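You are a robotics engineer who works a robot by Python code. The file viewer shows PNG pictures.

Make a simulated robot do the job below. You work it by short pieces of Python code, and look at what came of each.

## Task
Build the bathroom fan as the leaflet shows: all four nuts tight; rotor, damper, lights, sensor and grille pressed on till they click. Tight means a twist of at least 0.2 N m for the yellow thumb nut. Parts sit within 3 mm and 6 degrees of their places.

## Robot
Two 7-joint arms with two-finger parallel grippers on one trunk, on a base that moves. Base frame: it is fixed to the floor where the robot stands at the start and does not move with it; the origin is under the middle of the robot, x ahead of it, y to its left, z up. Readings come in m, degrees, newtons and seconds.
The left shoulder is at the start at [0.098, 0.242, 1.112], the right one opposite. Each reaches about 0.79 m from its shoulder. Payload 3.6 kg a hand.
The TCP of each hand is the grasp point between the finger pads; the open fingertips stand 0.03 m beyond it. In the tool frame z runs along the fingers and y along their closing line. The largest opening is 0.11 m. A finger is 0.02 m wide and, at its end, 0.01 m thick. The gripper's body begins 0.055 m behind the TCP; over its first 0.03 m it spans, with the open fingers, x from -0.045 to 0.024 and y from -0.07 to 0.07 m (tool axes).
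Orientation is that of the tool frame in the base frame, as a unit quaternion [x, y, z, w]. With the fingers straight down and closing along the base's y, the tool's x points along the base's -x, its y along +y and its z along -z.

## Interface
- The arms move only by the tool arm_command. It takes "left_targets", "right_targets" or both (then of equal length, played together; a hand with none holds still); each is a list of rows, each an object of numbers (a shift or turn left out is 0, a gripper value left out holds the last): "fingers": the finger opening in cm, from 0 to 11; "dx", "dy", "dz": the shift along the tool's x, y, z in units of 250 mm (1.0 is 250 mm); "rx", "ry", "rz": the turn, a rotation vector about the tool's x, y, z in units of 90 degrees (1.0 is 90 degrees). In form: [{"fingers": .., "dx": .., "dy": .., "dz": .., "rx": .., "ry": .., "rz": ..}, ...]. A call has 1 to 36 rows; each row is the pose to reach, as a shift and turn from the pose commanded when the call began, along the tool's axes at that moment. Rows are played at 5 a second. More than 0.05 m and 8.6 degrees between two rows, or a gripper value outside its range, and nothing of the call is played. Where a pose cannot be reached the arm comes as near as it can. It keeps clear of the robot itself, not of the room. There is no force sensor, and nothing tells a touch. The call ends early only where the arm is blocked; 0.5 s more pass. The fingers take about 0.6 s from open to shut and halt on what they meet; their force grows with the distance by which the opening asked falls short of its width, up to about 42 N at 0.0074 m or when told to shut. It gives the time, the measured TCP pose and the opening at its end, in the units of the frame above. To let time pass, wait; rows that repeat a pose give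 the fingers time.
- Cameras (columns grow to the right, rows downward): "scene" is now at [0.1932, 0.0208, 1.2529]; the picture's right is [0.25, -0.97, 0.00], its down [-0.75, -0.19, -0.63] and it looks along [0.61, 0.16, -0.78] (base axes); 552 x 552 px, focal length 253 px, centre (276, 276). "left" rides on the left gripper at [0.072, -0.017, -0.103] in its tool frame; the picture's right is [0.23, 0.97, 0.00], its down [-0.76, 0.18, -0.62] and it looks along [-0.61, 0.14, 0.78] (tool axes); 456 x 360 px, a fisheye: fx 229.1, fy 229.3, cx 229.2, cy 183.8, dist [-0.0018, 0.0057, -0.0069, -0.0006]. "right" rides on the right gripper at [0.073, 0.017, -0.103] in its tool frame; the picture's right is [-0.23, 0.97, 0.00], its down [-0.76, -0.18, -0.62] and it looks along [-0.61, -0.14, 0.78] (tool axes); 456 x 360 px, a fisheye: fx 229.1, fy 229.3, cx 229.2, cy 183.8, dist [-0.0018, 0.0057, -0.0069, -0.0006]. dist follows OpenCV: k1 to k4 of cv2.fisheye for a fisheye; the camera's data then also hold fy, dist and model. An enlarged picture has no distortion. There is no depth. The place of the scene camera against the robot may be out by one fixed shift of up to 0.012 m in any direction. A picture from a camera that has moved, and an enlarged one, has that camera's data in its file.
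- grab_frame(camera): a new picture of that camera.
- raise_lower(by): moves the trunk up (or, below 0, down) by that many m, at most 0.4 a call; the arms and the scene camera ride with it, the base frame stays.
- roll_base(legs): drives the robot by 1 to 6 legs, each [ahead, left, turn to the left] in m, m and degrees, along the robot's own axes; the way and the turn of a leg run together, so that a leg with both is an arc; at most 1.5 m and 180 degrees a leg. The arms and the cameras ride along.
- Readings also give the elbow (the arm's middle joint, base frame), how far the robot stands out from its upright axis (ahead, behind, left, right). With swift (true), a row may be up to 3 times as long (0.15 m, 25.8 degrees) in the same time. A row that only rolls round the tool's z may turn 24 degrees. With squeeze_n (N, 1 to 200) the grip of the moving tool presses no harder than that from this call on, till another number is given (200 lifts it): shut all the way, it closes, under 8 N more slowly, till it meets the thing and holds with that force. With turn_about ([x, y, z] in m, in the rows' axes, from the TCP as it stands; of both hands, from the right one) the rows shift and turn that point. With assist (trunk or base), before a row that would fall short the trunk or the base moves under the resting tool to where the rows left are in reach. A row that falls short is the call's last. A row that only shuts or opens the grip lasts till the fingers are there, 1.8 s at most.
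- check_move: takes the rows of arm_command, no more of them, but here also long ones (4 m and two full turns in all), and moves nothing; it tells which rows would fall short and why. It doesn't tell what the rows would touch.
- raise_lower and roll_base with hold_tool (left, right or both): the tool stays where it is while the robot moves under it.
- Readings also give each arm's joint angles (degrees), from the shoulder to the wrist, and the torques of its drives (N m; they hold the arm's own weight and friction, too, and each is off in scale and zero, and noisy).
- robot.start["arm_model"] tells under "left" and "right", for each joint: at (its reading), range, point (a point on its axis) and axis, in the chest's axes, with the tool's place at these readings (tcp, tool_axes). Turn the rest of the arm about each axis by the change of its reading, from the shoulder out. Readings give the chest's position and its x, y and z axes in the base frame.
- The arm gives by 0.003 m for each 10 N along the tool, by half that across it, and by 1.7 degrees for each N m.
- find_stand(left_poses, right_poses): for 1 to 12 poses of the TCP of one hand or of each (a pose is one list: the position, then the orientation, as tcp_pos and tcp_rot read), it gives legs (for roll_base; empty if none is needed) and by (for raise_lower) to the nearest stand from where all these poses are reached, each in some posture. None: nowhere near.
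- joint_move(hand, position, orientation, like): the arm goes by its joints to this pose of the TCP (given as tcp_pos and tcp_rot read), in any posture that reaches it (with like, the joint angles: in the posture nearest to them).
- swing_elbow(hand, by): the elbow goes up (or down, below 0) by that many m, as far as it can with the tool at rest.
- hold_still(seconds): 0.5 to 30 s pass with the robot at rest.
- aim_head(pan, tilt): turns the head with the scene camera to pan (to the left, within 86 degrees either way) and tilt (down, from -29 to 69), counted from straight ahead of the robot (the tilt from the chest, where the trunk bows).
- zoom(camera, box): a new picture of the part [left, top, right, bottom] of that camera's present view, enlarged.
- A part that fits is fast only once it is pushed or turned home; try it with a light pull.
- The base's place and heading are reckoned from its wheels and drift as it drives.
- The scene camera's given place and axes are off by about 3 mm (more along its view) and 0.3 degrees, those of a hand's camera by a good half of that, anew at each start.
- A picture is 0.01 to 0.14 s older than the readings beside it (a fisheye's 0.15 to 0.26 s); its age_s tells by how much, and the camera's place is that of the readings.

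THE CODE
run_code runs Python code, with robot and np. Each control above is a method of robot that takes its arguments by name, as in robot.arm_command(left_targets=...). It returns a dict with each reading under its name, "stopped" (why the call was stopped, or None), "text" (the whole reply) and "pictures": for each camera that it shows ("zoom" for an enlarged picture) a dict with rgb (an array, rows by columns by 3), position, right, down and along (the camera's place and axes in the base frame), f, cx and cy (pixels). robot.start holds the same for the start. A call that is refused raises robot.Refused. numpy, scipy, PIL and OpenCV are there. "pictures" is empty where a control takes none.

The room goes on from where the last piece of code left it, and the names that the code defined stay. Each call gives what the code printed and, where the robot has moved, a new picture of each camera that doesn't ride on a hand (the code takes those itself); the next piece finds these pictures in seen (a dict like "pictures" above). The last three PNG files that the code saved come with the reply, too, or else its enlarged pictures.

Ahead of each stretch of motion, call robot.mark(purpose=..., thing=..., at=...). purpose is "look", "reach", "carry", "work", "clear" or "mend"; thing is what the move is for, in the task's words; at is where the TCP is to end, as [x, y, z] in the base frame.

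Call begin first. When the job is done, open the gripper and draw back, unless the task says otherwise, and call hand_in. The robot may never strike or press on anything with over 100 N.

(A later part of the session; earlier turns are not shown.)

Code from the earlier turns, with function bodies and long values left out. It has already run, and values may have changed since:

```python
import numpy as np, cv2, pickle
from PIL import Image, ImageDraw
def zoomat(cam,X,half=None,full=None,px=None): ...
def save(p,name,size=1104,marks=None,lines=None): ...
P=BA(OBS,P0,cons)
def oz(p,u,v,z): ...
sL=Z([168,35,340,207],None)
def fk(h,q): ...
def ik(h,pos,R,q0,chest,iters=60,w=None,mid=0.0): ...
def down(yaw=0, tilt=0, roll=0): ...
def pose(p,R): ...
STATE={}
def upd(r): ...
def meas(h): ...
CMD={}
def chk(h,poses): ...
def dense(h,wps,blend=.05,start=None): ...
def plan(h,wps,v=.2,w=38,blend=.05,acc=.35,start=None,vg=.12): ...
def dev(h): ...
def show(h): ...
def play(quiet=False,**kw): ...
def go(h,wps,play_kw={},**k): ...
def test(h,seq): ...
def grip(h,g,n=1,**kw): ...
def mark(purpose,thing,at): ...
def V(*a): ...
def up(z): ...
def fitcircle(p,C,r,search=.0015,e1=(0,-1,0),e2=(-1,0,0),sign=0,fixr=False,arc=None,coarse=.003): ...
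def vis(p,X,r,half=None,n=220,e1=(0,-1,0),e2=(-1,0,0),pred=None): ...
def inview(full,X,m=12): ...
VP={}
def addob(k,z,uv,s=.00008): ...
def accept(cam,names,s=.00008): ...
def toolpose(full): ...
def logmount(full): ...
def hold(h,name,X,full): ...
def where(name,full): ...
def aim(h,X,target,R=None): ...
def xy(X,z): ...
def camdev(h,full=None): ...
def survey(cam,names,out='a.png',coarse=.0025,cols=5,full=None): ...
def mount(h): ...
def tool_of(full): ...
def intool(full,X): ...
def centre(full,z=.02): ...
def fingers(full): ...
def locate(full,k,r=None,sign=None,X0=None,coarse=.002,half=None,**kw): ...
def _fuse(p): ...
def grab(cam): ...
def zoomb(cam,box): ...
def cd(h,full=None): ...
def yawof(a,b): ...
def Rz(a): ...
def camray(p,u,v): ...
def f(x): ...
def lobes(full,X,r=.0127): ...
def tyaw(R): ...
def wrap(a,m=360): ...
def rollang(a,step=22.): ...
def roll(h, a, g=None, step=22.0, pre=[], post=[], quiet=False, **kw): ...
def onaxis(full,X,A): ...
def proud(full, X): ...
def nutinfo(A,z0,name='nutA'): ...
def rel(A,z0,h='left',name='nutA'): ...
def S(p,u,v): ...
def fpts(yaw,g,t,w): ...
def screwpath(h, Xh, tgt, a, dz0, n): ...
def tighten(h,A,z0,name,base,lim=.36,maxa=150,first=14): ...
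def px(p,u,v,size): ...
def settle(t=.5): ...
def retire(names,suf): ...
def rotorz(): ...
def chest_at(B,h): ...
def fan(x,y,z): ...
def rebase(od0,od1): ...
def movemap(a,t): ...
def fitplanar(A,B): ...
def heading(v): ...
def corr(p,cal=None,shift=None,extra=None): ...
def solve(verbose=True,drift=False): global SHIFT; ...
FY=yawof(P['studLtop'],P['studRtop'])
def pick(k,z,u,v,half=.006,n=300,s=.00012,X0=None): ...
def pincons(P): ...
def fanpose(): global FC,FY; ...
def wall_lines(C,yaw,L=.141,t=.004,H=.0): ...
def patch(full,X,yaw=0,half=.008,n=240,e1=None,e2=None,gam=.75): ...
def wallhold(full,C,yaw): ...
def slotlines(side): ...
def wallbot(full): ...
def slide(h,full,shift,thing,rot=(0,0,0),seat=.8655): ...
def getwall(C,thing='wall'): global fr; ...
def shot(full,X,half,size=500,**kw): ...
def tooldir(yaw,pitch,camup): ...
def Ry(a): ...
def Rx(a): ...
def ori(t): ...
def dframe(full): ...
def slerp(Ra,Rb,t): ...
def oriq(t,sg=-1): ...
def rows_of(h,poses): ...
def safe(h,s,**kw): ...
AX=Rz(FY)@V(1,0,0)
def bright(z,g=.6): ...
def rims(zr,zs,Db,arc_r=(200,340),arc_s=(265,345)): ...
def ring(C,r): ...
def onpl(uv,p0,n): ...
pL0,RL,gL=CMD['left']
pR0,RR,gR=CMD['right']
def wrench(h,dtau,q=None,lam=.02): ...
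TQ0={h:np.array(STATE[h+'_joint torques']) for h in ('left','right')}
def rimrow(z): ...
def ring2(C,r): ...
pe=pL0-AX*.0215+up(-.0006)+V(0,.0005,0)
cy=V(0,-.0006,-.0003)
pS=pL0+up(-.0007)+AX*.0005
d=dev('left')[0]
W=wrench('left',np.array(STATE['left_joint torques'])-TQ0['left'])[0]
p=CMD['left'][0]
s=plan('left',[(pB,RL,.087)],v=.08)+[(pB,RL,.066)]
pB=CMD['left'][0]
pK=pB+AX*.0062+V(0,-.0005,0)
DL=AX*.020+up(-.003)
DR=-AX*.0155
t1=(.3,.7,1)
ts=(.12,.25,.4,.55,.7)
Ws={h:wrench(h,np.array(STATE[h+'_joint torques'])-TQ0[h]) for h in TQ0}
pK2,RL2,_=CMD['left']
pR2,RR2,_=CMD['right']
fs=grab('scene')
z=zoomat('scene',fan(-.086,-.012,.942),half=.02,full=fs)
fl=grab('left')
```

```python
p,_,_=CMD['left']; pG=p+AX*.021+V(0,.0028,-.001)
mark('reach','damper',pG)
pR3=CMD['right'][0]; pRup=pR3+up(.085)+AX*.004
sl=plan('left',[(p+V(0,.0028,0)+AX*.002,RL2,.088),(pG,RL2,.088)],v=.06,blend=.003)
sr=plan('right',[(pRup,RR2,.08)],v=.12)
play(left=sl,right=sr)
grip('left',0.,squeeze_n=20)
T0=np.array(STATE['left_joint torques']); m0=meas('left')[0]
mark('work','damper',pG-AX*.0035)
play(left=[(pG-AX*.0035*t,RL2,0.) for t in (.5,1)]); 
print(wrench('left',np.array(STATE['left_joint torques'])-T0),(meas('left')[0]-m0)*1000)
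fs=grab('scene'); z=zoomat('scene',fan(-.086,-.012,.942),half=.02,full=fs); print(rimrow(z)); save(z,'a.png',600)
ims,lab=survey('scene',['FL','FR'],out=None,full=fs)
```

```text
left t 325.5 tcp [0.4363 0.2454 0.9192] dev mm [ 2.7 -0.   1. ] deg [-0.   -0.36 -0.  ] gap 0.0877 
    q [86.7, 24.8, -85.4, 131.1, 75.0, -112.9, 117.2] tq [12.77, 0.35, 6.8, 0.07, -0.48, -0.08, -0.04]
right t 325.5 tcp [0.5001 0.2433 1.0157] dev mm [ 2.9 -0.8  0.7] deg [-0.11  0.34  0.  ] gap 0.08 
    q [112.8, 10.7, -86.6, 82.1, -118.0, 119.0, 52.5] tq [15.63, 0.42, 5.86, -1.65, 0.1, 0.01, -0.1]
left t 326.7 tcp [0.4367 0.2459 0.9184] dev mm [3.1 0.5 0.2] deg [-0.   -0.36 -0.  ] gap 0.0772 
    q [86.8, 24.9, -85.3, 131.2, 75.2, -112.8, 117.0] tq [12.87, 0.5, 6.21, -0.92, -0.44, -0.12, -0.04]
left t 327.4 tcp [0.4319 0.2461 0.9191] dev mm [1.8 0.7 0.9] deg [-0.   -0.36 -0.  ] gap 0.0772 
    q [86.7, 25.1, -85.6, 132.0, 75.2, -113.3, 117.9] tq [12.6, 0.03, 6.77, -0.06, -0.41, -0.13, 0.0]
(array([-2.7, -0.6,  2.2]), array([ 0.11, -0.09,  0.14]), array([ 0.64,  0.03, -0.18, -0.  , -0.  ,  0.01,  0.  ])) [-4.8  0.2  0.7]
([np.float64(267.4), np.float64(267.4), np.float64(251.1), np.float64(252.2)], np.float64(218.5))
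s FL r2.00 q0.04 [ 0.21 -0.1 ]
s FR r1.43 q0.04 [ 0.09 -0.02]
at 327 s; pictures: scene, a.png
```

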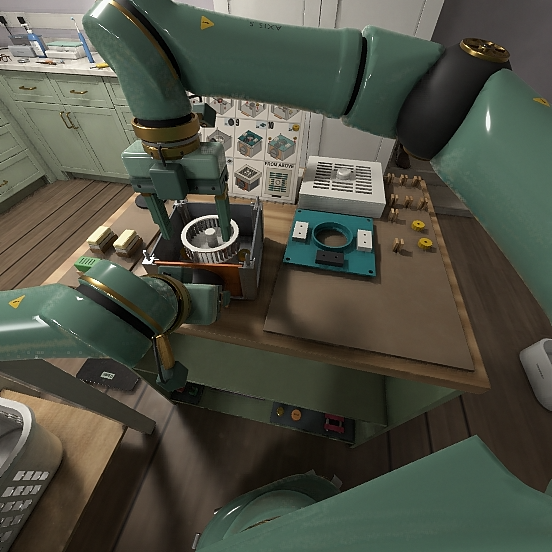

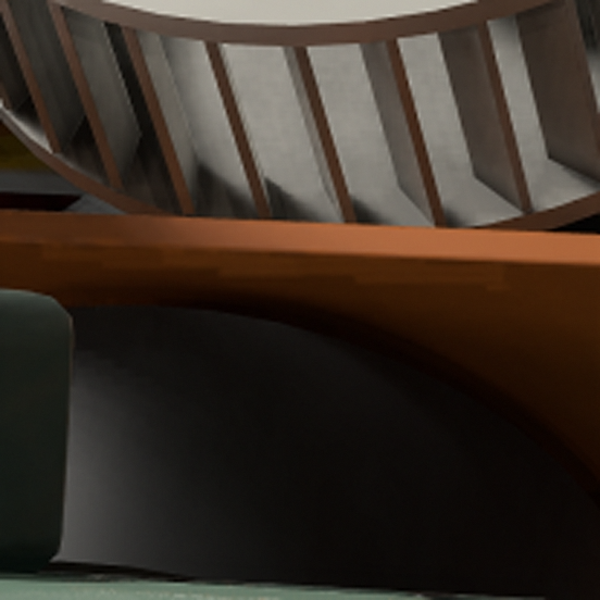

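```python
pG=CMD['left'][0]+AX*.0035   # commanded pose at which the damper was gripped when home (wall at the front of its slot)
pc=pG-AX*.040; pe=pG-AX*.0245
mark('mend','damper',pe)
s=plan('left',[(pc,RL2,0.)],v=.08)
s+=plan('left',[(pe,RL2,0.)],v=.05,start=(pc,RL2,0.))
pRb=pR2+AX*.003
sr=plan('right',[(pRb,RR2,.08)],v=.10)
play(left=s,right=sr,squeeze_n=200); settle()
fl=grab('left'); d5=cd('left',fl); print('gripped at',m0)
TQ0={h:np.array(STATE[h+'_joint torques']) for h in ('left','right')}
```

```text
left t 329.3 tcp [0.4116 0.2459 0.9187] dev mm [2.5 0.4 0.5] deg [-0.15 -0.21  0.07] gap 0.0769 
    q [87.0, 25.7, -86.8, 136.1, 76.7, -116.5, 122.5] tq [11.94, 0.59, 6.86, 0.42, -0.57, 0.01, -0.12]
right t 329.3 tcp [0.4928 0.245  0.9309] dev mm [0.6 0.9 0.9] deg [-0.11  0.34  0.  ] gap 0.08 
    q [103.3, 11.3, -89.0, 86.3, -122.4, 110.9, 59.3] tq [16.13, 0.09, 6.26, -0.11, 0.09, -0.04, -0.05]
  fused tcp [0.4127 0.2459 0.9179] dev [ 3.61  0.31 -0.35] [-0.17 -0.19  0.05]
gripped at [0.4367 0.2459 0.9184]
at 330 s; pictures: scene
```

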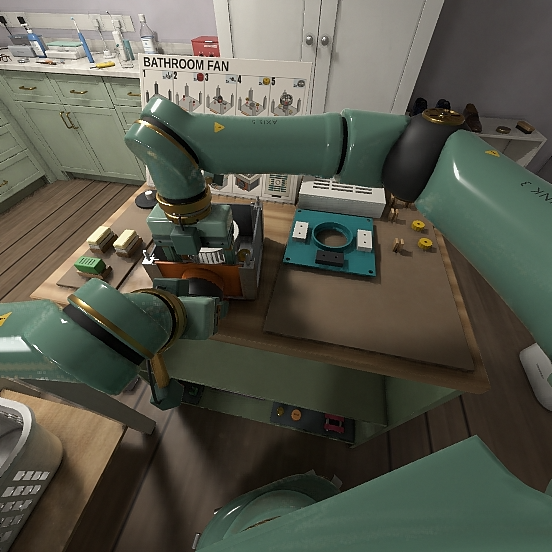

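```python
cy=V(0,0,.0006)
mark('work','damper',pG)
play(left=[(pe+cy+AX*.0095*t,RL2,0.) for t in (.05,.25,.5,.8,1)],quiet=True)
d=dev('left')[0]; W=wrench('left',np.array(STATE['left_joint torques'])-TQ0['left'])[0]; print('entry dev',d,W)
assert W[0]<6
p=CMD['left'][0]; pH=pG+AX*.0005+cy
DL=AX*.0115+up(-.0015); DR=-AX*.0095
t1=(.2,.5,.8,1); ts=(.15,.35,.55,.75,.9,1)
play(left=[(p+(pH-p)*t,RL2,0.) for t in t1]+[(pH+DL*t,RL2,0.) for t in ts],right=[(pR2+AX*.003*(1-t),RR2,.08) for t in t1]+[(pR2+DR*t,RR2,.08) for t in ts])
print({h:wrench(h,np.array(STATE[h+'_joint torques'])-TQ0[h])[:2] for h in TQ0})
fs=grab('scene'); z=zoomat('scene',fan(-.086,-.012,.942),half=.02,full=fs); print('press',rimrow(z)); save(z,'a.png',600)
ts=(.7,.4,.2)
play(left=[(pH+DL*t,RL2,0.) for t in ts],right=[(pR2+DR*.65,RR2,.08),(pR2+DR*.25,RR2,.08),(pR2+AX*.002,RR2,.08)])
print({h:wrench(h,np.array(STATE[h+'_joint torques'])-TQ0[h])[:2] for h in TQ0})
grip('left',0.,squeeze_n=2)
fs=grab('scene'); z=zoomat('scene',fan(-.086,-.012,.942),half=.02,full=fs); print('eased',rimrow(z)); m1=meas('left')[0]
p=CMD['left'][0]; mark('work','damper',p-AX*.006)
play(left=[(p-AX*.006*t+up(.0003*t),RL2,0.) for t in (.25,.5,.75,1)])
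print(wrench('left',np.array(STATE['left_joint torques'])-TQ0['left']),(meas('left')[0]-m1)*1000)
fs=grab('scene'); z=zoomat('scene',fan(-.086,-.012,.942),half=.02,full=fs); print('pull',rimrow(z)); save(z,'b.png',600)
```

```text
entry dev [2.6    0.0111 0.5   ] [ 1.5 -1.   1.2]
left t 333.4 tcp [0.4369 0.2449 0.9196] dev mm [-8.7 -0.4  2.3] deg [-0.    0.87  0.37] gap 0.0769 
    q [87.2, 24.3, -85.1, 130.1, 76.9, -113.1, 117.1] tq [17.31, -0.74, 10.38, -7.78, -4.69, -0.94, -0.28]
right t 333.4 tcp [0.4878 0.2454 0.9321] dev mm [8.1 1.2 2.1] deg [-0.01 -1.15 -0.11] gap 0.08 
    q [103.3, 11.5, -89.2, 88.0, -123.5, 110.6, 61.1] tq [11.87, -10.59, 7.61, 7.92, 5.21, 1.91, 0.15]
{'left': (array([ 36.2, -10.1,  -3.1]), array([0.53, 0.55, 0.11])), 'right': (array([-30.2,  -0.8,  -0.3]), array([ 0.66, -0.53, -0.25]))}
press ([np.float64(263.0), np.float64(265.2), np.float64(269.6), np.float64(280.4)], np.float64(212.0))
left t 334.4 tcp [0.4366 0.245  0.9194] dev mm [ 0.2 -0.4  0.9] deg [-0.11  0.36  0.32] gap 0.0768 
    q [87.0, 24.5, -85.2, 130.5, 76.3, -113.1, 117.3] tq [13.32, -0.01, 7.4, -1.82, -1.58, -0.31, -0.22]
right t 334.4 tcp [0.4911 0.2434 0.9315] dev mm [-0.1 -0.7  1.5] deg [ 0.    0.23 -0.  ] gap 0.08 
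    q [103.4, 11.5, -89.1, 86.6, -122.3, 110.8, 59.5] tq [15.3, -0.81, 6.24, -0.44, 0.15, -0.12, -0.05]
{'left': (array([ 9.6, -3.5, -1.1]), array([ 0.26,  0.14, -0.03])), 'right': (array([-0.3,  2. , -1.6]), array([-0.15,  0.07, -0.03]))}
left t 334.9 tcp [0.4371 0.245  0.9193] dev mm [ 0.7 -0.4  0.8] deg [-0.01 -0.47  0.36] gap 0.0776 
    q [86.6, 24.7, -85.3, 130.9, 75.0, -112.8, 117.1] tq [13.55, -0.22, 6.78, -0.45, -0.84, -0.19, -0.04]
eased ([np.float64(263.0), np.float64(265.2), np.float64(269.6), np.float64(280.4)], np.float64(210.9))
left t 336.0 tcp [0.432  0.2459 0.9195] dev mm [1.6 0.5 0.7] deg [-0.01  0.04  0.36] gap 0.0776 
    q [86.7, 24.9, -85.5, 131.7, 75.6, -113.6, 118.0] tq [13.41, -0.62, 7.0, -0.18, -0.46, -0.02, -0.06]
(array([ 2.8, -4.9,  2.9]), array([0.65, 0.81, 0.5 ]), array([-0.64, -0.01,  0.18,  0.01, -0.  , -0.01, -0.  ])) [-5.1  0.9  0.2]
pull ([np.float64(301.1), np.float64(283.7), np.float64(287.0), np.float64(296.7)], np.float64(219.6))
at 336 s; pictures: scene, a.png, b.png
```

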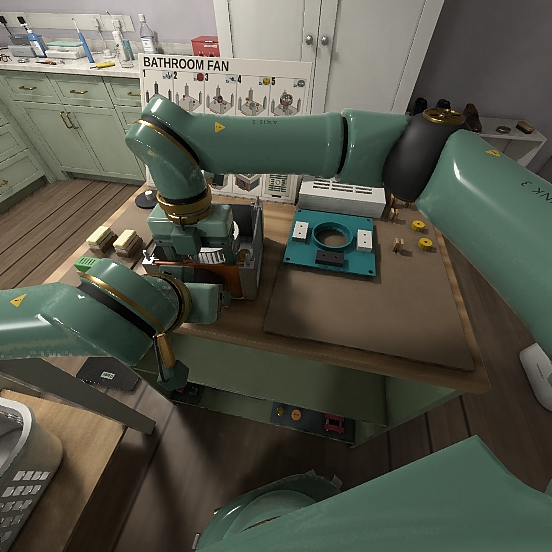

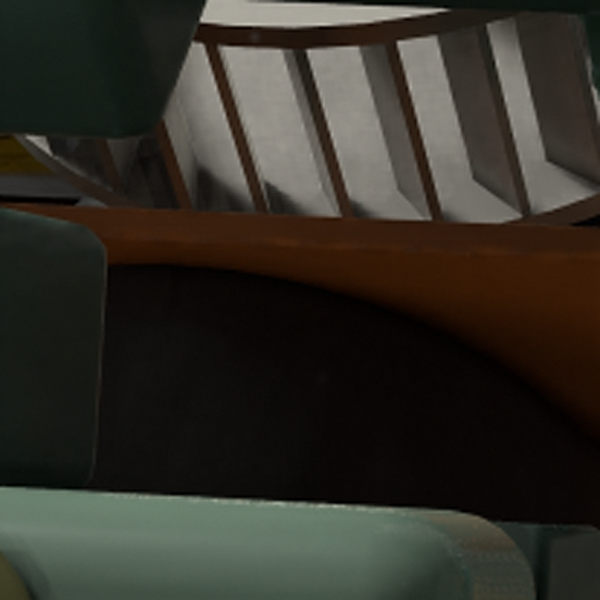

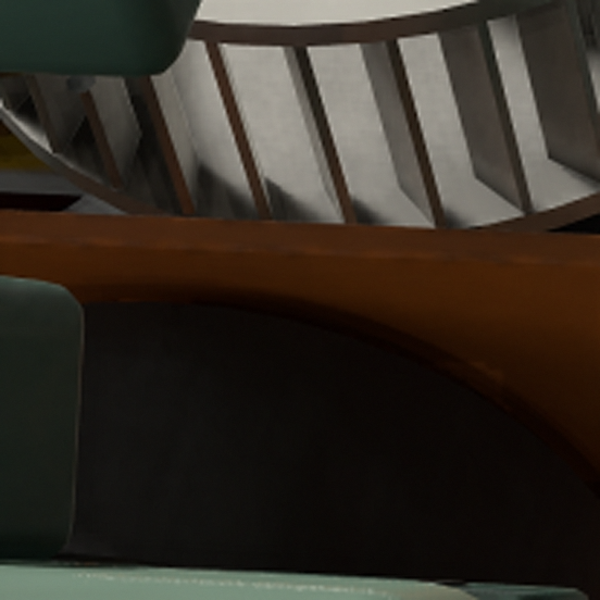

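```python
for k,v in list(globals().items()):
    if isinstance(v,np.ndarray) and v.shape==(3,3) and abs(np.linalg.det(v)-1)<1e-3: print(k,'z',np.round(v[:,2],2),'x',np.round(v[:,0],2))
for k,v in list(VP.items())[-14:]:
    print(k,np.round(v[2],3),np.round(v[1][:,2],2))
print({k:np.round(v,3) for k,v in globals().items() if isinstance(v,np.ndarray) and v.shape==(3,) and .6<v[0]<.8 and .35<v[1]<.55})
```

```text
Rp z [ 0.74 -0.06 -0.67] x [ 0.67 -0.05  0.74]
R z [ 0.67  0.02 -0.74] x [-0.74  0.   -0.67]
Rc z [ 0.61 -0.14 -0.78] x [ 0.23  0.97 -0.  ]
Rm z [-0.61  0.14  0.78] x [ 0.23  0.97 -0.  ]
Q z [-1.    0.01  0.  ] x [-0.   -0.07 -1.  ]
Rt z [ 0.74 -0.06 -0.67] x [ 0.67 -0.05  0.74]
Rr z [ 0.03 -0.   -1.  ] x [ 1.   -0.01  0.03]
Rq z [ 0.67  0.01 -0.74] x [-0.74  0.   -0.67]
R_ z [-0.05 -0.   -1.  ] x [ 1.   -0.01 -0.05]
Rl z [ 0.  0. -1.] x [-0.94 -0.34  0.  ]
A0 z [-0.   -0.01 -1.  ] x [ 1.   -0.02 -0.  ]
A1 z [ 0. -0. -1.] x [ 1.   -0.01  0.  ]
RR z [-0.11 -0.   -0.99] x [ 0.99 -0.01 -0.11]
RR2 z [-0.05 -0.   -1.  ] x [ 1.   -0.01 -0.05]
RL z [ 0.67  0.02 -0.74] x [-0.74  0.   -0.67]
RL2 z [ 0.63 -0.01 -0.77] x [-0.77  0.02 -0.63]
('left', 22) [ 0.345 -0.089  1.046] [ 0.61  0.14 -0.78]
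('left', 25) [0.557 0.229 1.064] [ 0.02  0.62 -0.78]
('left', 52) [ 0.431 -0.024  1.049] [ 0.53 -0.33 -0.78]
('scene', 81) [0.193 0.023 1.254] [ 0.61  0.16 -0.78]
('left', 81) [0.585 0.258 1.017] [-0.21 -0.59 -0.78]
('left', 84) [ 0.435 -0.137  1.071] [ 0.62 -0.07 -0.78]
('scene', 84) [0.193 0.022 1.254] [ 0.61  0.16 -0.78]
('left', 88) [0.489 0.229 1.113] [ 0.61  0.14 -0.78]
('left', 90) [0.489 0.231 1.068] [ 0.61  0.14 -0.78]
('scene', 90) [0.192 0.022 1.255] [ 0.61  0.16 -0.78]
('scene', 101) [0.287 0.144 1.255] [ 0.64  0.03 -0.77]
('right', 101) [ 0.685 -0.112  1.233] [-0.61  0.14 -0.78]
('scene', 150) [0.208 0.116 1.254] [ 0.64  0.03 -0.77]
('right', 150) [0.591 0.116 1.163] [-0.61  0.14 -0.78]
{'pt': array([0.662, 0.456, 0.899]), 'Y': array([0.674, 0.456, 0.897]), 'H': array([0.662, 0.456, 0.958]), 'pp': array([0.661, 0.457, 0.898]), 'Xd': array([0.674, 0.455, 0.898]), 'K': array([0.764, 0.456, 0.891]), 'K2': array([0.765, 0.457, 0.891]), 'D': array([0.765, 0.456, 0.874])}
at 336 s; pictures: none, as the robot has not moved
```

```python
grip('left',0.,squeeze_n=200,quiet=True)
p=CMD['left'][0]; mGrip=meas('left')[0]; pGrip=p.copy()
pe=p-AX*.0205; pc=p-AX*.035; pfar=p-AX*.075+up(.06)
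mark('mend','damper',pfar)
sl=plan('left',[(pc,RL2,0.),(pfar,RL2,0.)],v=.12,blend=.008)
offR=meas('right')[0]-CMD['right'][0]
RR3=down(180+FY); W0=fan(-.0838,0,.9485+.030)
pr=CMD['right'][0]
sr=plan('right',[(xy(pr,.990),RR2,.08),(W0+up(.008)-V(.001,0,0),RR3,.08),(W0+up(.001)-V(.001,0,0),RR3,.08)],v=.10,blend=.004)
print(test('left',sl),test('right',sr))
play(left=sl,right=sr); T0=np.array(STATE['right_joint torques']); m0r=meas('right')[0]
pr=CMD['right'][0]; mark('work','duct wall',pr-up(.009))
play(right=[(pr-up(.0095*t),RR3,.08) for t in (.3,.6,.85,1)])
print(wrench('right',np.array(STATE['right_joint torques'])-T0),(meas('right')[0]-m0r)*1000)
fs=grab('scene'); z=zoomat('scene',fan(-.086,-.012,.942),half=.02,full=fs); print(rimrow(z)[1])
save(zoomat('scene',P['duct']+up(.03),half=.09,full=fs),'a.png',800)
```

```text
left hand would fall short: row 5, 6, 7 (row 5: joint 4 at its end (1 is at the shoulder); short by 0.008 m and 0.0 degrees; the last pose is in reach with the trunk moved by 0.1 m; with assist the robot looks for a place from which the rows are in reach) every row is in reach
STOPPED time: 338.1
left_tcp_pos: [0.3772, 0.2451, 0.952]
left_tcp_rot: [0.008, 0.941, -0.001, 0.338]
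left_finger_gap: 0.0767
left_joint angles: [93.9, 25.5, -86.2, 143.8, 88.4, -123.6, 134.1]
left_joint torques: [11.55, 0.69, 6.36, -0.66, -0.6, -0.14, -0.1]
left_elbow: [0.2669, 0.5352, 1.0709]
left hand out of reach, approached as far as the arm can: row 5 (row 5: joint 4 at its end (1 is at the shoulder); short by 0.009 m and 0.0 degrees)
right_tcp_pos: [0.4773, 0.2457, 0.9869]
right_tcp_rot: [1.0, -0.003, -0.004, -0.001]
right_finger_gap: 0.08
right_joint angles: [109.0, 10.9, -86.3, 89.4, -122.3, 116.4, 60.5]
right_joint torques: [15.68, 0.44, 6.09, -0.1, 0.16, 0.03, -0.08]
right_elbow: [0.4931, -0.044, 1.1472]
left joints allow a turn about the tool's z of: [300.0, -30.0]
right joints allow a turn about the tool's z of: [130.0, -230.0]
trunk travel left (down, up): [-0.229, 0.534]
robot x, y, heading: [0.0195, 0.0743, 20.2]
stands out: [0.581, 0.317, 0.416, 0.329]
chest position: [0.0939, 0.1005, 1.1169]
chest axes: [[0.9171, 0.3329, -0.2193], [-0.3412, 0.94, -0.0001], [0.2061, 0.0749, 0.9757]]
head pan, tilt: [-16.9, 50.1]
Traceback (most recent call last):
  File "code144", line 11, in <module>
    play(left=sl,right=sr); T0=np.array(STATE['right_joint torques']); m0r=meas('right')[0]
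    ~~~~^^^^^^^^^^^^^^^^^^
RuntimeError: stopped
at 338 s; pictures: scene
```

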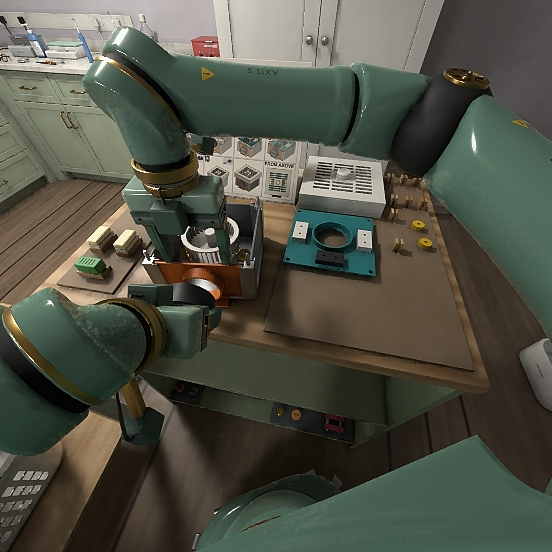

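```python
print(sr[4][0],meas('right')[0],sl[4][0],meas('left')[0])
CMD['right']=sr[4]; CMD['left']=(meas('left')[0]-V(.0025,.0004,.0005),RL2,0.)
T0=np.array(STATE['right_joint torques'])
pw=W0-V(.001,0,0); mark('work','duct wall',pw)
play(right=[(pw+up(a),RR3,.08) for a in (.004,.0,-.003,-.006,-.008)])
print(wrench('right',np.array(STATE['right_joint torques'])-T0),meas('right')[0][2]-.03)
fs=grab('scene'); z=zoomat('scene',fan(-.086,-.012,.942),half=.02,full=fs); print(rimrow(z)[1]); save(z,'a.png',500)
mark('mend','damper',pe)
sr=plan('right',[(pw+up(.05),RR3,.08)],v=.12)
sl=plan('left',[(pe-AX*.022,RL2,0.),(pe-AX*.003,RL2,0.)],v=.08,blend=.012)
t=test('left',sl); print(t); assert 'every' in t
play(left=sl,right=sr); settle()
fl=grab('left'); cd('left',fl); print('gripped at',mGrip)
```

```text
[0.4756 0.2453 0.9855] [0.4773 0.2457 0.9869] [0.3681 0.2458 0.9598] [0.3772 0.2451 0.952 ]
right t 339.3 tcp [0.4764 0.2447 0.9787] dev mm [ 1.7 -0.7  8.2] deg [ 0.    0.34 -0.14] gap 0.08 
    q [108.2, 10.7, -86.6, 89.4, -122.7, 115.8, 61.0] tq [8.68, -1.36, 1.2, -0.3, 0.05, -0.4, -0.04]
(array([  1.5,   7. , -17.1]), array([-0.7 ,  0.32, -0.04]), array([ 0.27,  0.02, -0.11,  0.01,  0.03, -0.01,  0.  ])) 0.9487
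219.6
every row is in reach
left t 340.7 tcp [0.41   0.2477 0.9204] dev mm [3.1 2.1 1.6] deg [-0.15 -0.36  0.07] gap 0.0767 
    q [87.1, 26.0, -86.6, 136.6, 77.2, -117.0, 123.0] tq [12.55, 0.62, 6.39, 0.26, -0.63, -0.12, -0.02]
right t 340.7 tcp [0.4773 0.2443 1.0291] dev mm [ 2.6 -1.1  0.6] deg [ 0.12  0.57 -0.03] gap 0.08 
    q [114.4, 10.4, -85.2, 87.3, -119.1, 120.0, 57.6] tq [16.17, 0.66, 6.25, -0.95, 0.15, 0.0, -0.07]
  fused tcp [0.4109 0.2476 0.9203] dev [3.96 2.06 1.54] [-0.19 -0.21  0.12]
gripped at [0.4326 0.2448 0.9184]
at 341 s; pictures: scene, a.png
```

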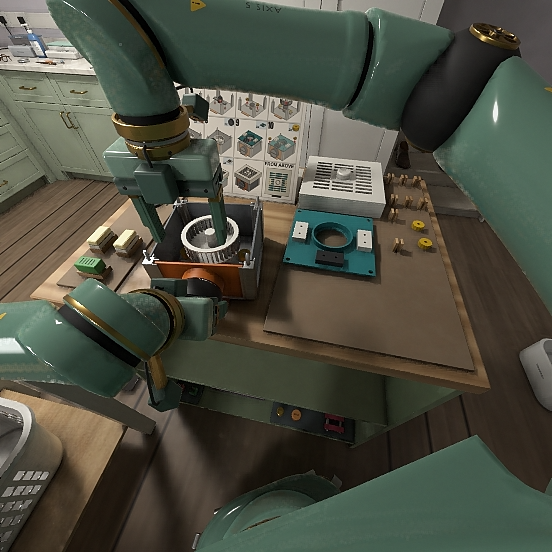

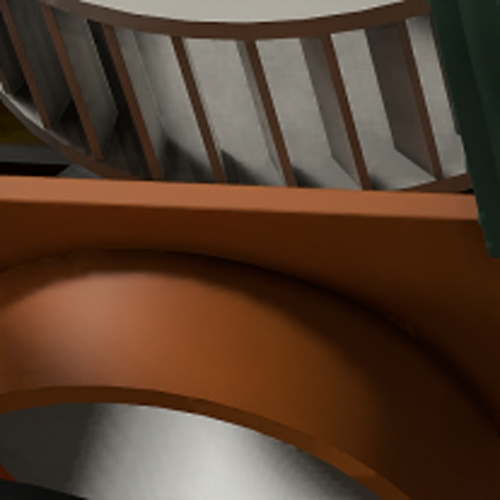

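```python
p=CMD['left'][0]+V(0,-.0018,-.0009)
mark('work','damper',p+AX*.026)
play(left=[(p+AX*.0025,RL2,0.)],quiet=True); settle(); fl=grab('left'); cd('left',fl); T=tool_of(fl)[0]
TQ0={h:np.array(STATE[h+'_joint torques']) for h in ('left','right')}
c=np.clip(V(0,.2455-T[1],.919-T[2])*.6,-.001,.001); print(c); p=p+c
play(left=[(p+AX*a,RL2,0.) for a in (.0035,.006,.009,.012)],quiet=True)
W=wrench('left',np.array(STATE['left_joint torques'])-TQ0['left'])[0]; print('entry',meas('left')[0],W)
assert W[0]<6
pH=p+AX*.0275
play(left=[(p+AX*a,RL2,0.) for a in (.016,.021,.025,.0275)]+[(pH+AX*a+up(-a*.1),RL2,0.) for a in (.002,.004,.006)])
print(wrench('left',np.array(STATE['left_joint torques'])-TQ0['left'])[:2])
fs=grab('scene'); z=zoomat('scene',fan(-.086,-.012,.942),half=.02,full=fs); print('press',rimrow(z)); ims,lab=survey('scene',['FL','FR','BR'],out=None,full=fs)
```

```text
fused tcp [0.4135 0.2442 0.9202] dev [4.07 0.46 2.27] [-0.22 -0.26  0.18]
[ 0.      0.0008 -0.0007]
entry [0.4212 0.2446 0.9186] [1.7 0.1 1.9]
left t 345.2 tcp [0.4378 0.2452 0.9199] dev mm [-2.6  0.9  3.3] deg [-0.05 -0.36  0.47] gap 0.0767 
    q [86.6, 24.3, -85.1, 130.3, 75.2, -112.9, 117.0] tq [14.48, -0.4, 8.41, -2.3, -1.81, -0.17, -0.17]
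(array([12.9, -2.7,  1.4]), array([-0.07,  0.66, -0.19]))
press ([np.float64(254.3), np.float64(256.5), np.float64(259.8), np.float64(270.7)], np.float64(202.2))
s FL r2.00 q0.05 [ 0.84 -0.63]
s FR r1.42 q0.03 [ 1.15 -0.53]
s BR r2.00 q0.04 [ 1.02 -0.35]
at 345 s; pictures: scene, 1169_zoom.png, 1170_zoom.png, 1171_zoom.png
```

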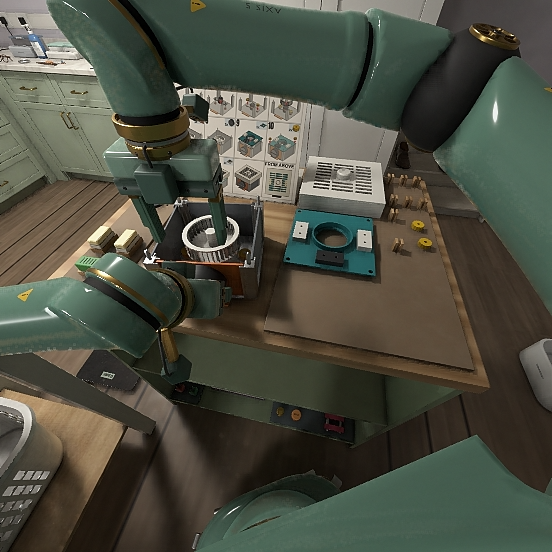

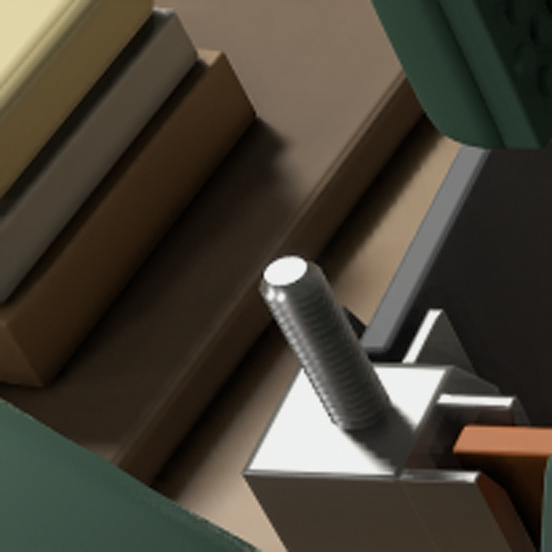

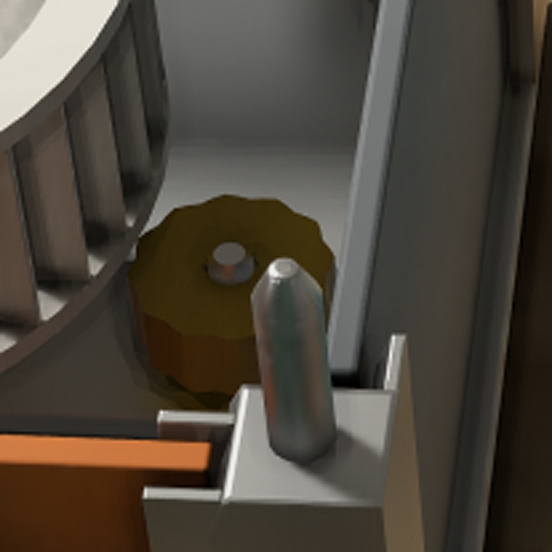

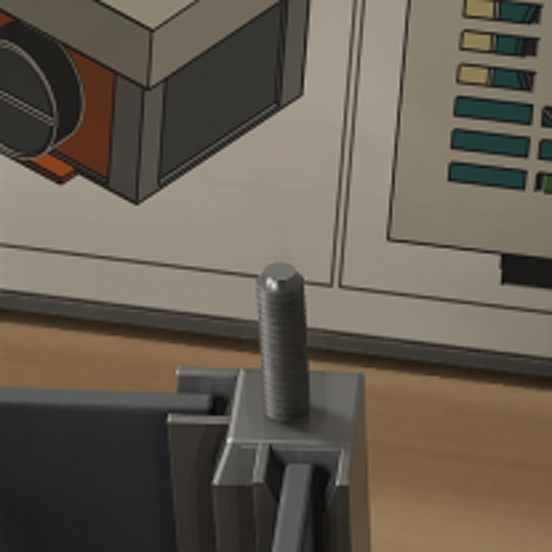

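```python
for nm,b in (('a.png',[232,160,266,194]),('b.png',[234,128,300,194]),('c.png',[195,125,241,171])):
    save(zoomb('scene',b),nm,900)
```

```text
at 345 s; pictures: a.png, b.png, c.png
```

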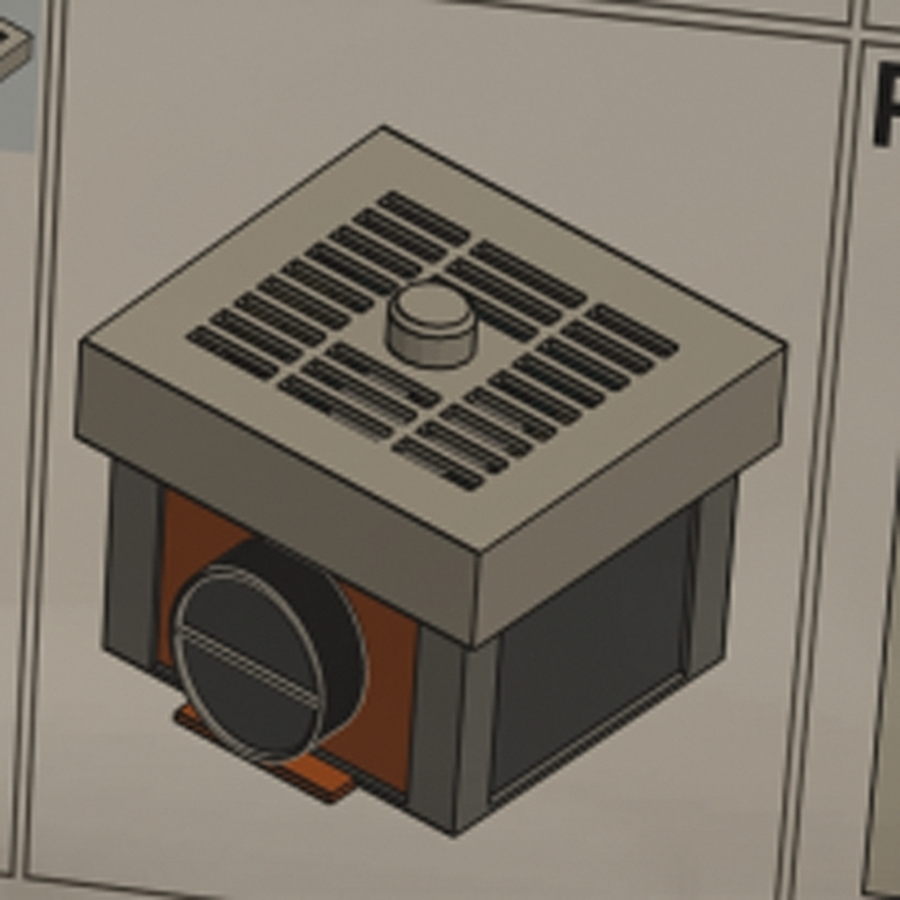

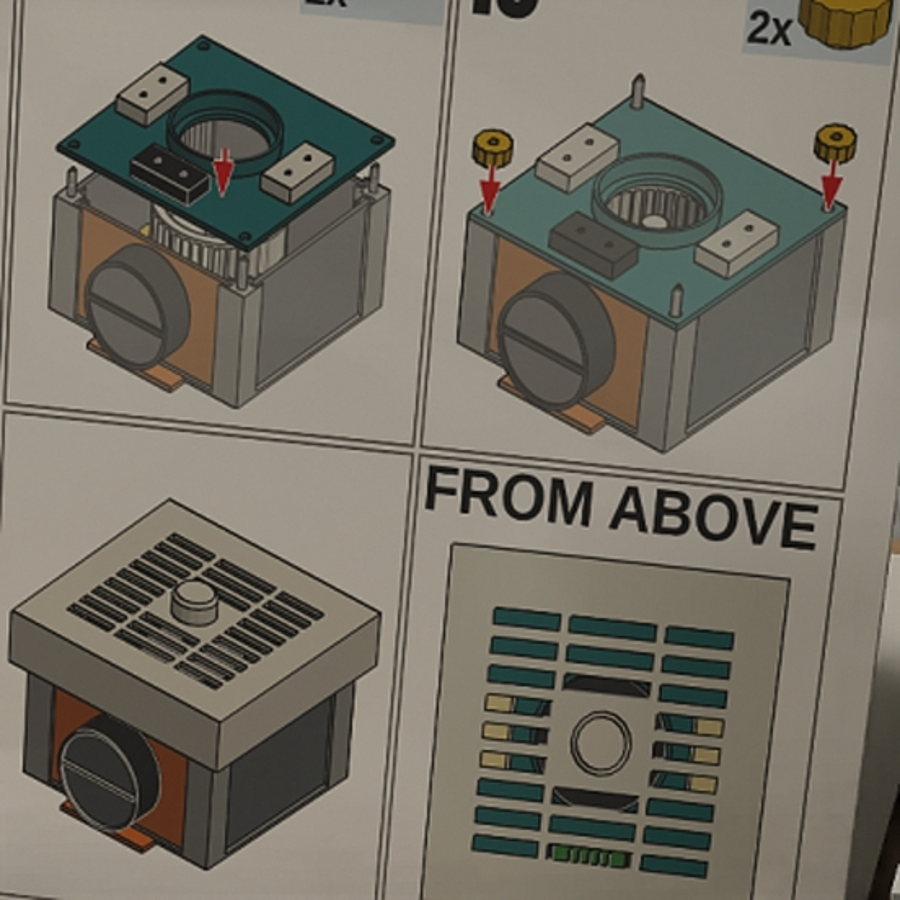

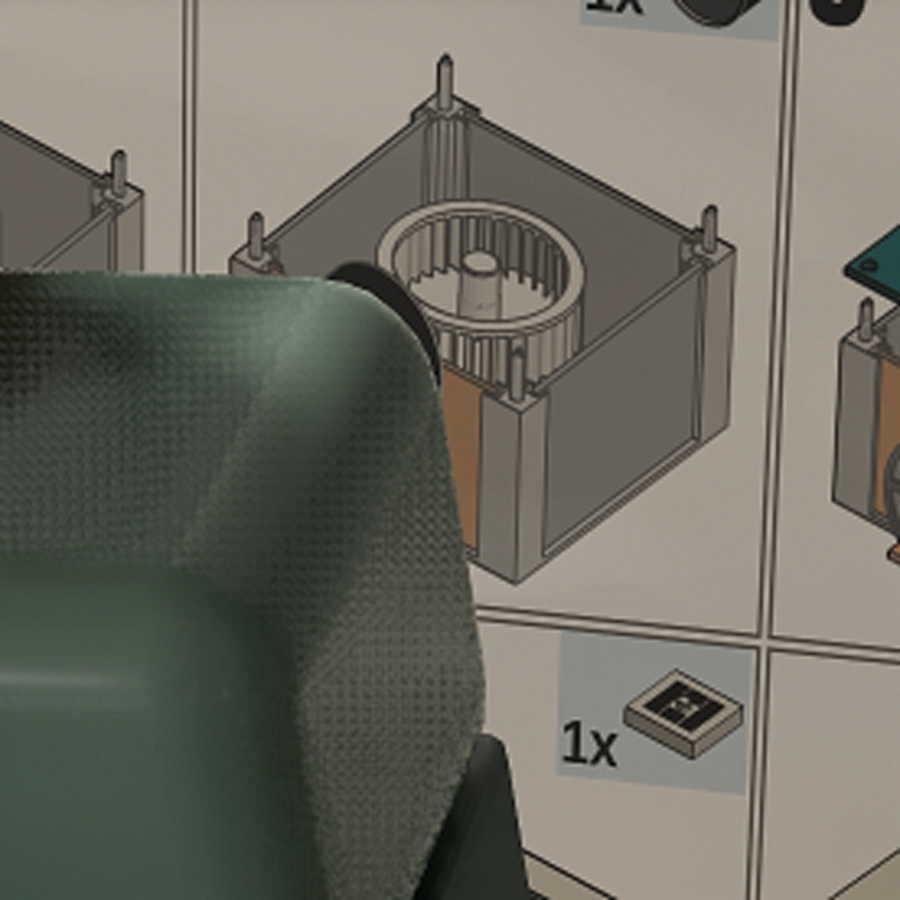

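```python
SH=V(.001,-.0005,0)
for rx in (0,10,20,30):
    Rb=Rx(rx)@Ry(4)@down(180+FY)
    tip=fan(.0858+.0095+.003,0,.907)+SH; pb=tip-Rb[:,2]*.03
    s=plan('right',[(xy(pb,1.025),Rb,.0),(pb,Rb,.0)],v=.18,blend=.02)
    print(rx,np.round(Rb[:,2],2),pb,test('right',s))
```

```text
0 [-0.07  0.   -1.  ] [0.6609 0.2439 0.9369] right hand would fall short: row 7, 8 (row 7: the arm is stretched; short by 0.019 m and 0.0 degrees; another posture of the arm reaches the last pose; with assist the robot looks for a place from which the rows are in reach)
10 [-0.07  0.17 -0.98] [0.6609 0.2387 0.9365] every row is in reach
20 [-0.07  0.34 -0.94] [0.6609 0.2336 0.9351] every row is in reach
30 [-0.07  0.5  -0.86] [0.6609 0.2289 0.9329] every row is in reach
at 345 s; pictures: scene
```

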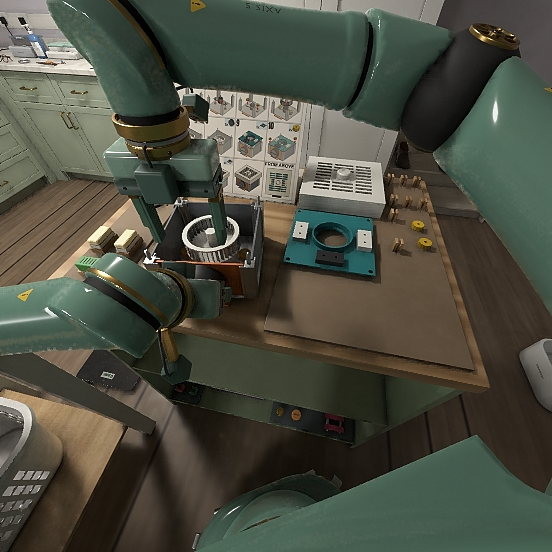

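```python
Rb=Rx(12)@Ry(4)@down(180+FY)
tip=fan(.0858+.0095+.003,0,.915)+SH; pb=tip-Rb[:,2]*.03-V(.0022,-.0005,.0005)
mark('reach','base',pb)
s=plan('right',[(xy(pb+V(.004,0,0),1.025),Rb,.0),(xy(pb+V(.003,0,0),.97),Rb,.0),(pb,Rb,.0)],v=.16,blend=.02)
safe('right',s); TQ0['right']=np.array(STATE['right_joint torques'])
DR=-AX*.0125; pl0=CMD['left'][0]; DL=AX*.009+up(-.001)
mark('work','damper',pl0+DL)
play(right=[(pb-AX*.002,Rb,0.)]+[(pb-AX*.002+DR*t,Rb,0.) for t in (.2,.4,.6,.8,1)],left=[(pl0,RL2,0.)]+[(pl0+DL*t,RL2,0.) for t in (.1,.3,.55,.8,1)])
print({h:wrench(h,np.array(STATE[h+'_joint torques'])-TQ0[h])[:2] for h in TQ0})
fs=grab('scene'); z=zoomat('scene',fan(-.086,-.012,.942),half=.02,full=fs); print('press',rimrow(z)); ims,lab=survey('scene',['FL','FR'],out=None,full=fs)
save(zoomat('scene',fan(0,0,.94),half=.14,full=fs),'a.png',900)
```

```text
right t 348.3 tcp [0.6602 0.2387 0.9445] dev mm [1.5 0.6 0.7] deg [-0.05  0.14 -0.2 ] gap 0.0 
    q [103.2, 8.0, -86.7, 44.9, -113.9, 102.5, 24.7] tq [18.72, -0.79, 4.42, -0.08, 0.24, -0.18, -0.06]
left t 349.7 tcp [0.4383 0.2437 0.9199] dev mm [-11.1  -0.6   4.3] deg [-0.26  0.62  0.4 ] gap 0.0767 
    q [86.9, 24.0, -84.9, 129.6, 76.4, -112.9, 116.8] tq [16.79, 0.55, 9.99, -8.2, -4.39, -0.98, -0.24]
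right t 349.7 tcp [0.6557 0.2357 0.945 ] dev mm [11.5 -2.5  1.2] deg [-0.17 -1.88 -0.76] gap 0.0 
    q [103.0, 10.3, -86.4, 50.6, -115.4, 100.9, 29.3] tq [11.76, -10.27, 5.27, 8.05, 5.05, 4.43, -0.02]
{'left': (array([36. , -5. , -3.8]), array([ 0.  ,  0.77, -0.22])), 'right': (array([-35.5,  -6.2,  -2.4]), array([ 0.99, -0.82, -0.25]))}
press ([np.float64(251.1), np.float64(251.1), np.float64(253.3), np.float64(264.1)], np.float64(196.7))
s FL r2.00 q0.05 [ 1.54 -0.94]
s FR r1.46 q0.05 [ 1.99 -0.88]
at 350 s; pictures: scene, a.png
```

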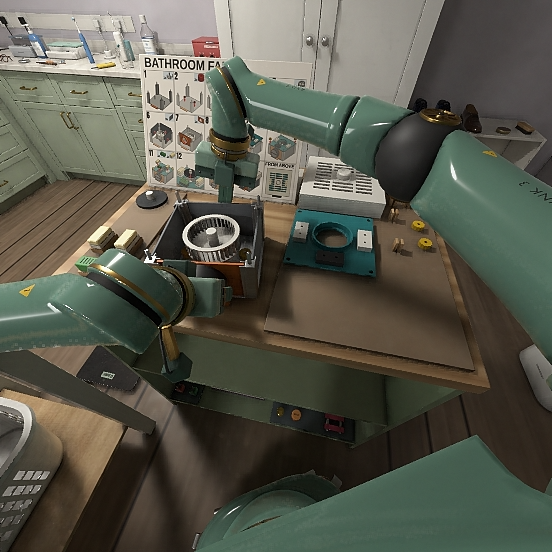

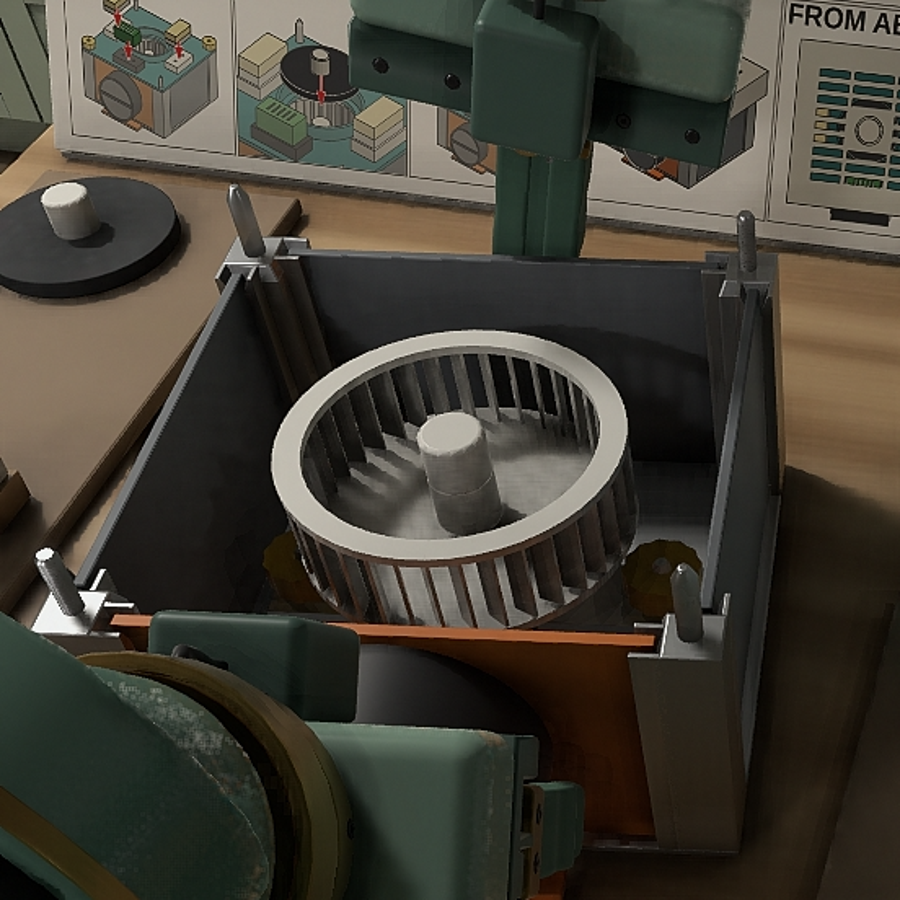

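```python
p1=CMD['left'][0]; pn=p1-AX*.0125+up(.0025); pr=CMD['right'][0]
mark('work','damper',pn)
play(left=[(p1+(pn-p1)*t,RL2,0.) for t in (.3,.65,.9,1)],right=[(pr+(pb-pr)*t,Rb,0.) for t in (.25,.55,.8,1)],quiet=True)
print({h:wrench(h,np.array(STATE[h+'_joint torques'])-TQ0[h])[:2] for h in TQ0})
grip('left',0.,squeeze_n=3,quiet=True)
fs=grab('scene'); z=zoomat('scene',fan(-.084,-.013,.942),half=.02,full=fs); print('eased',rimrow(z)); m1=meas('left')[0]; save(z,'a.png',600)
p=CMD['left'][0]; mark('work','damper',p-AX*.006)
play(left=[(p-AX*.006*t,RL2,0.) for t in (.25,.5,.75,1)])
print(wrench('left',np.array(STATE['left_joint torques'])-TQ0['left']),(meas('left')[0]-m1)*1000)
fs=grab('scene'); z=zoomat('scene',fan(-.084,-.013,.942),half=.02,full=fs); print('pull',rimrow(z)); save(z,'b.png',600)
```

```text
{'left': (array([3.9, 2.8, 2.6]), array([-0.36,  0.23, -0.51])), 'right': (array([-3.1, -3.5,  1.2]), array([ 0.44, -0.55, -0.2 ]))}
eased ([np.float64(263.0), np.float64(265.2), np.float64(270.7), np.float64(282.6)], np.float64(210.9))
left t 353.4 tcp [0.431  0.2441 0.9195] dev mm [ 0.1 -0.3  1.4] deg [ 0.07 -0.11  0.15] gap 0.0776 
    q [86.8, 24.7, -85.4, 131.8, 75.9, -114.0, 118.3] tq [12.8, 0.35, 6.67, 0.31, -0.6, 0.02, -0.08]
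(array([0.4, 1.2, 0.8]), array([-0.31,  0.07, -0.27]), array([-0.41, -0.03,  0.11, -0.  ,  0.  , -0.01, -0.  ])) [-8.6 -0.6 -0.3]
pull ([np.float64(251.1), np.float64(251.1), np.float64(252.2), np.float64(254.3)], np.float64(221.7))
at 353 s; pictures: scene, a.png, b.png
```

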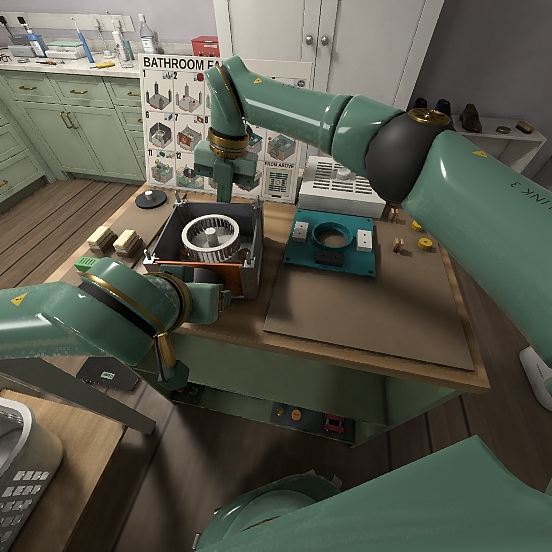

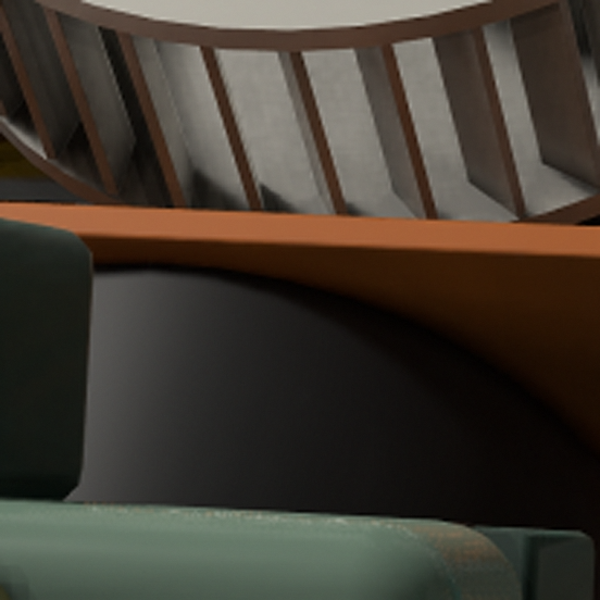

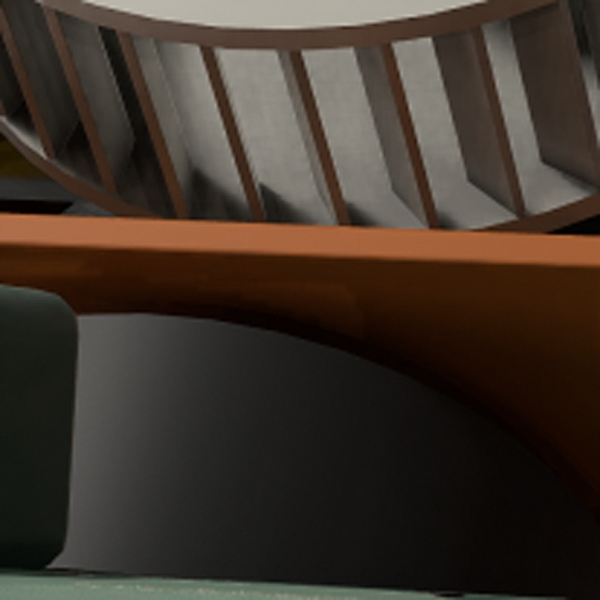

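```python
im=Image.fromarray(sL['rgb']); W_=im.size[0]/1104
im.crop([int(v*W_) for v in (370,430,580,700)]).resize((840,1080),Image.BICUBIC).save('a.png')
fr=grab('right'); save(fr,'b.png',900)
save(zoomb('scene',[160,105,220,165]),'c.png',900)
```

```text
at 353 s; pictures: a.png, b.png, c.png
```

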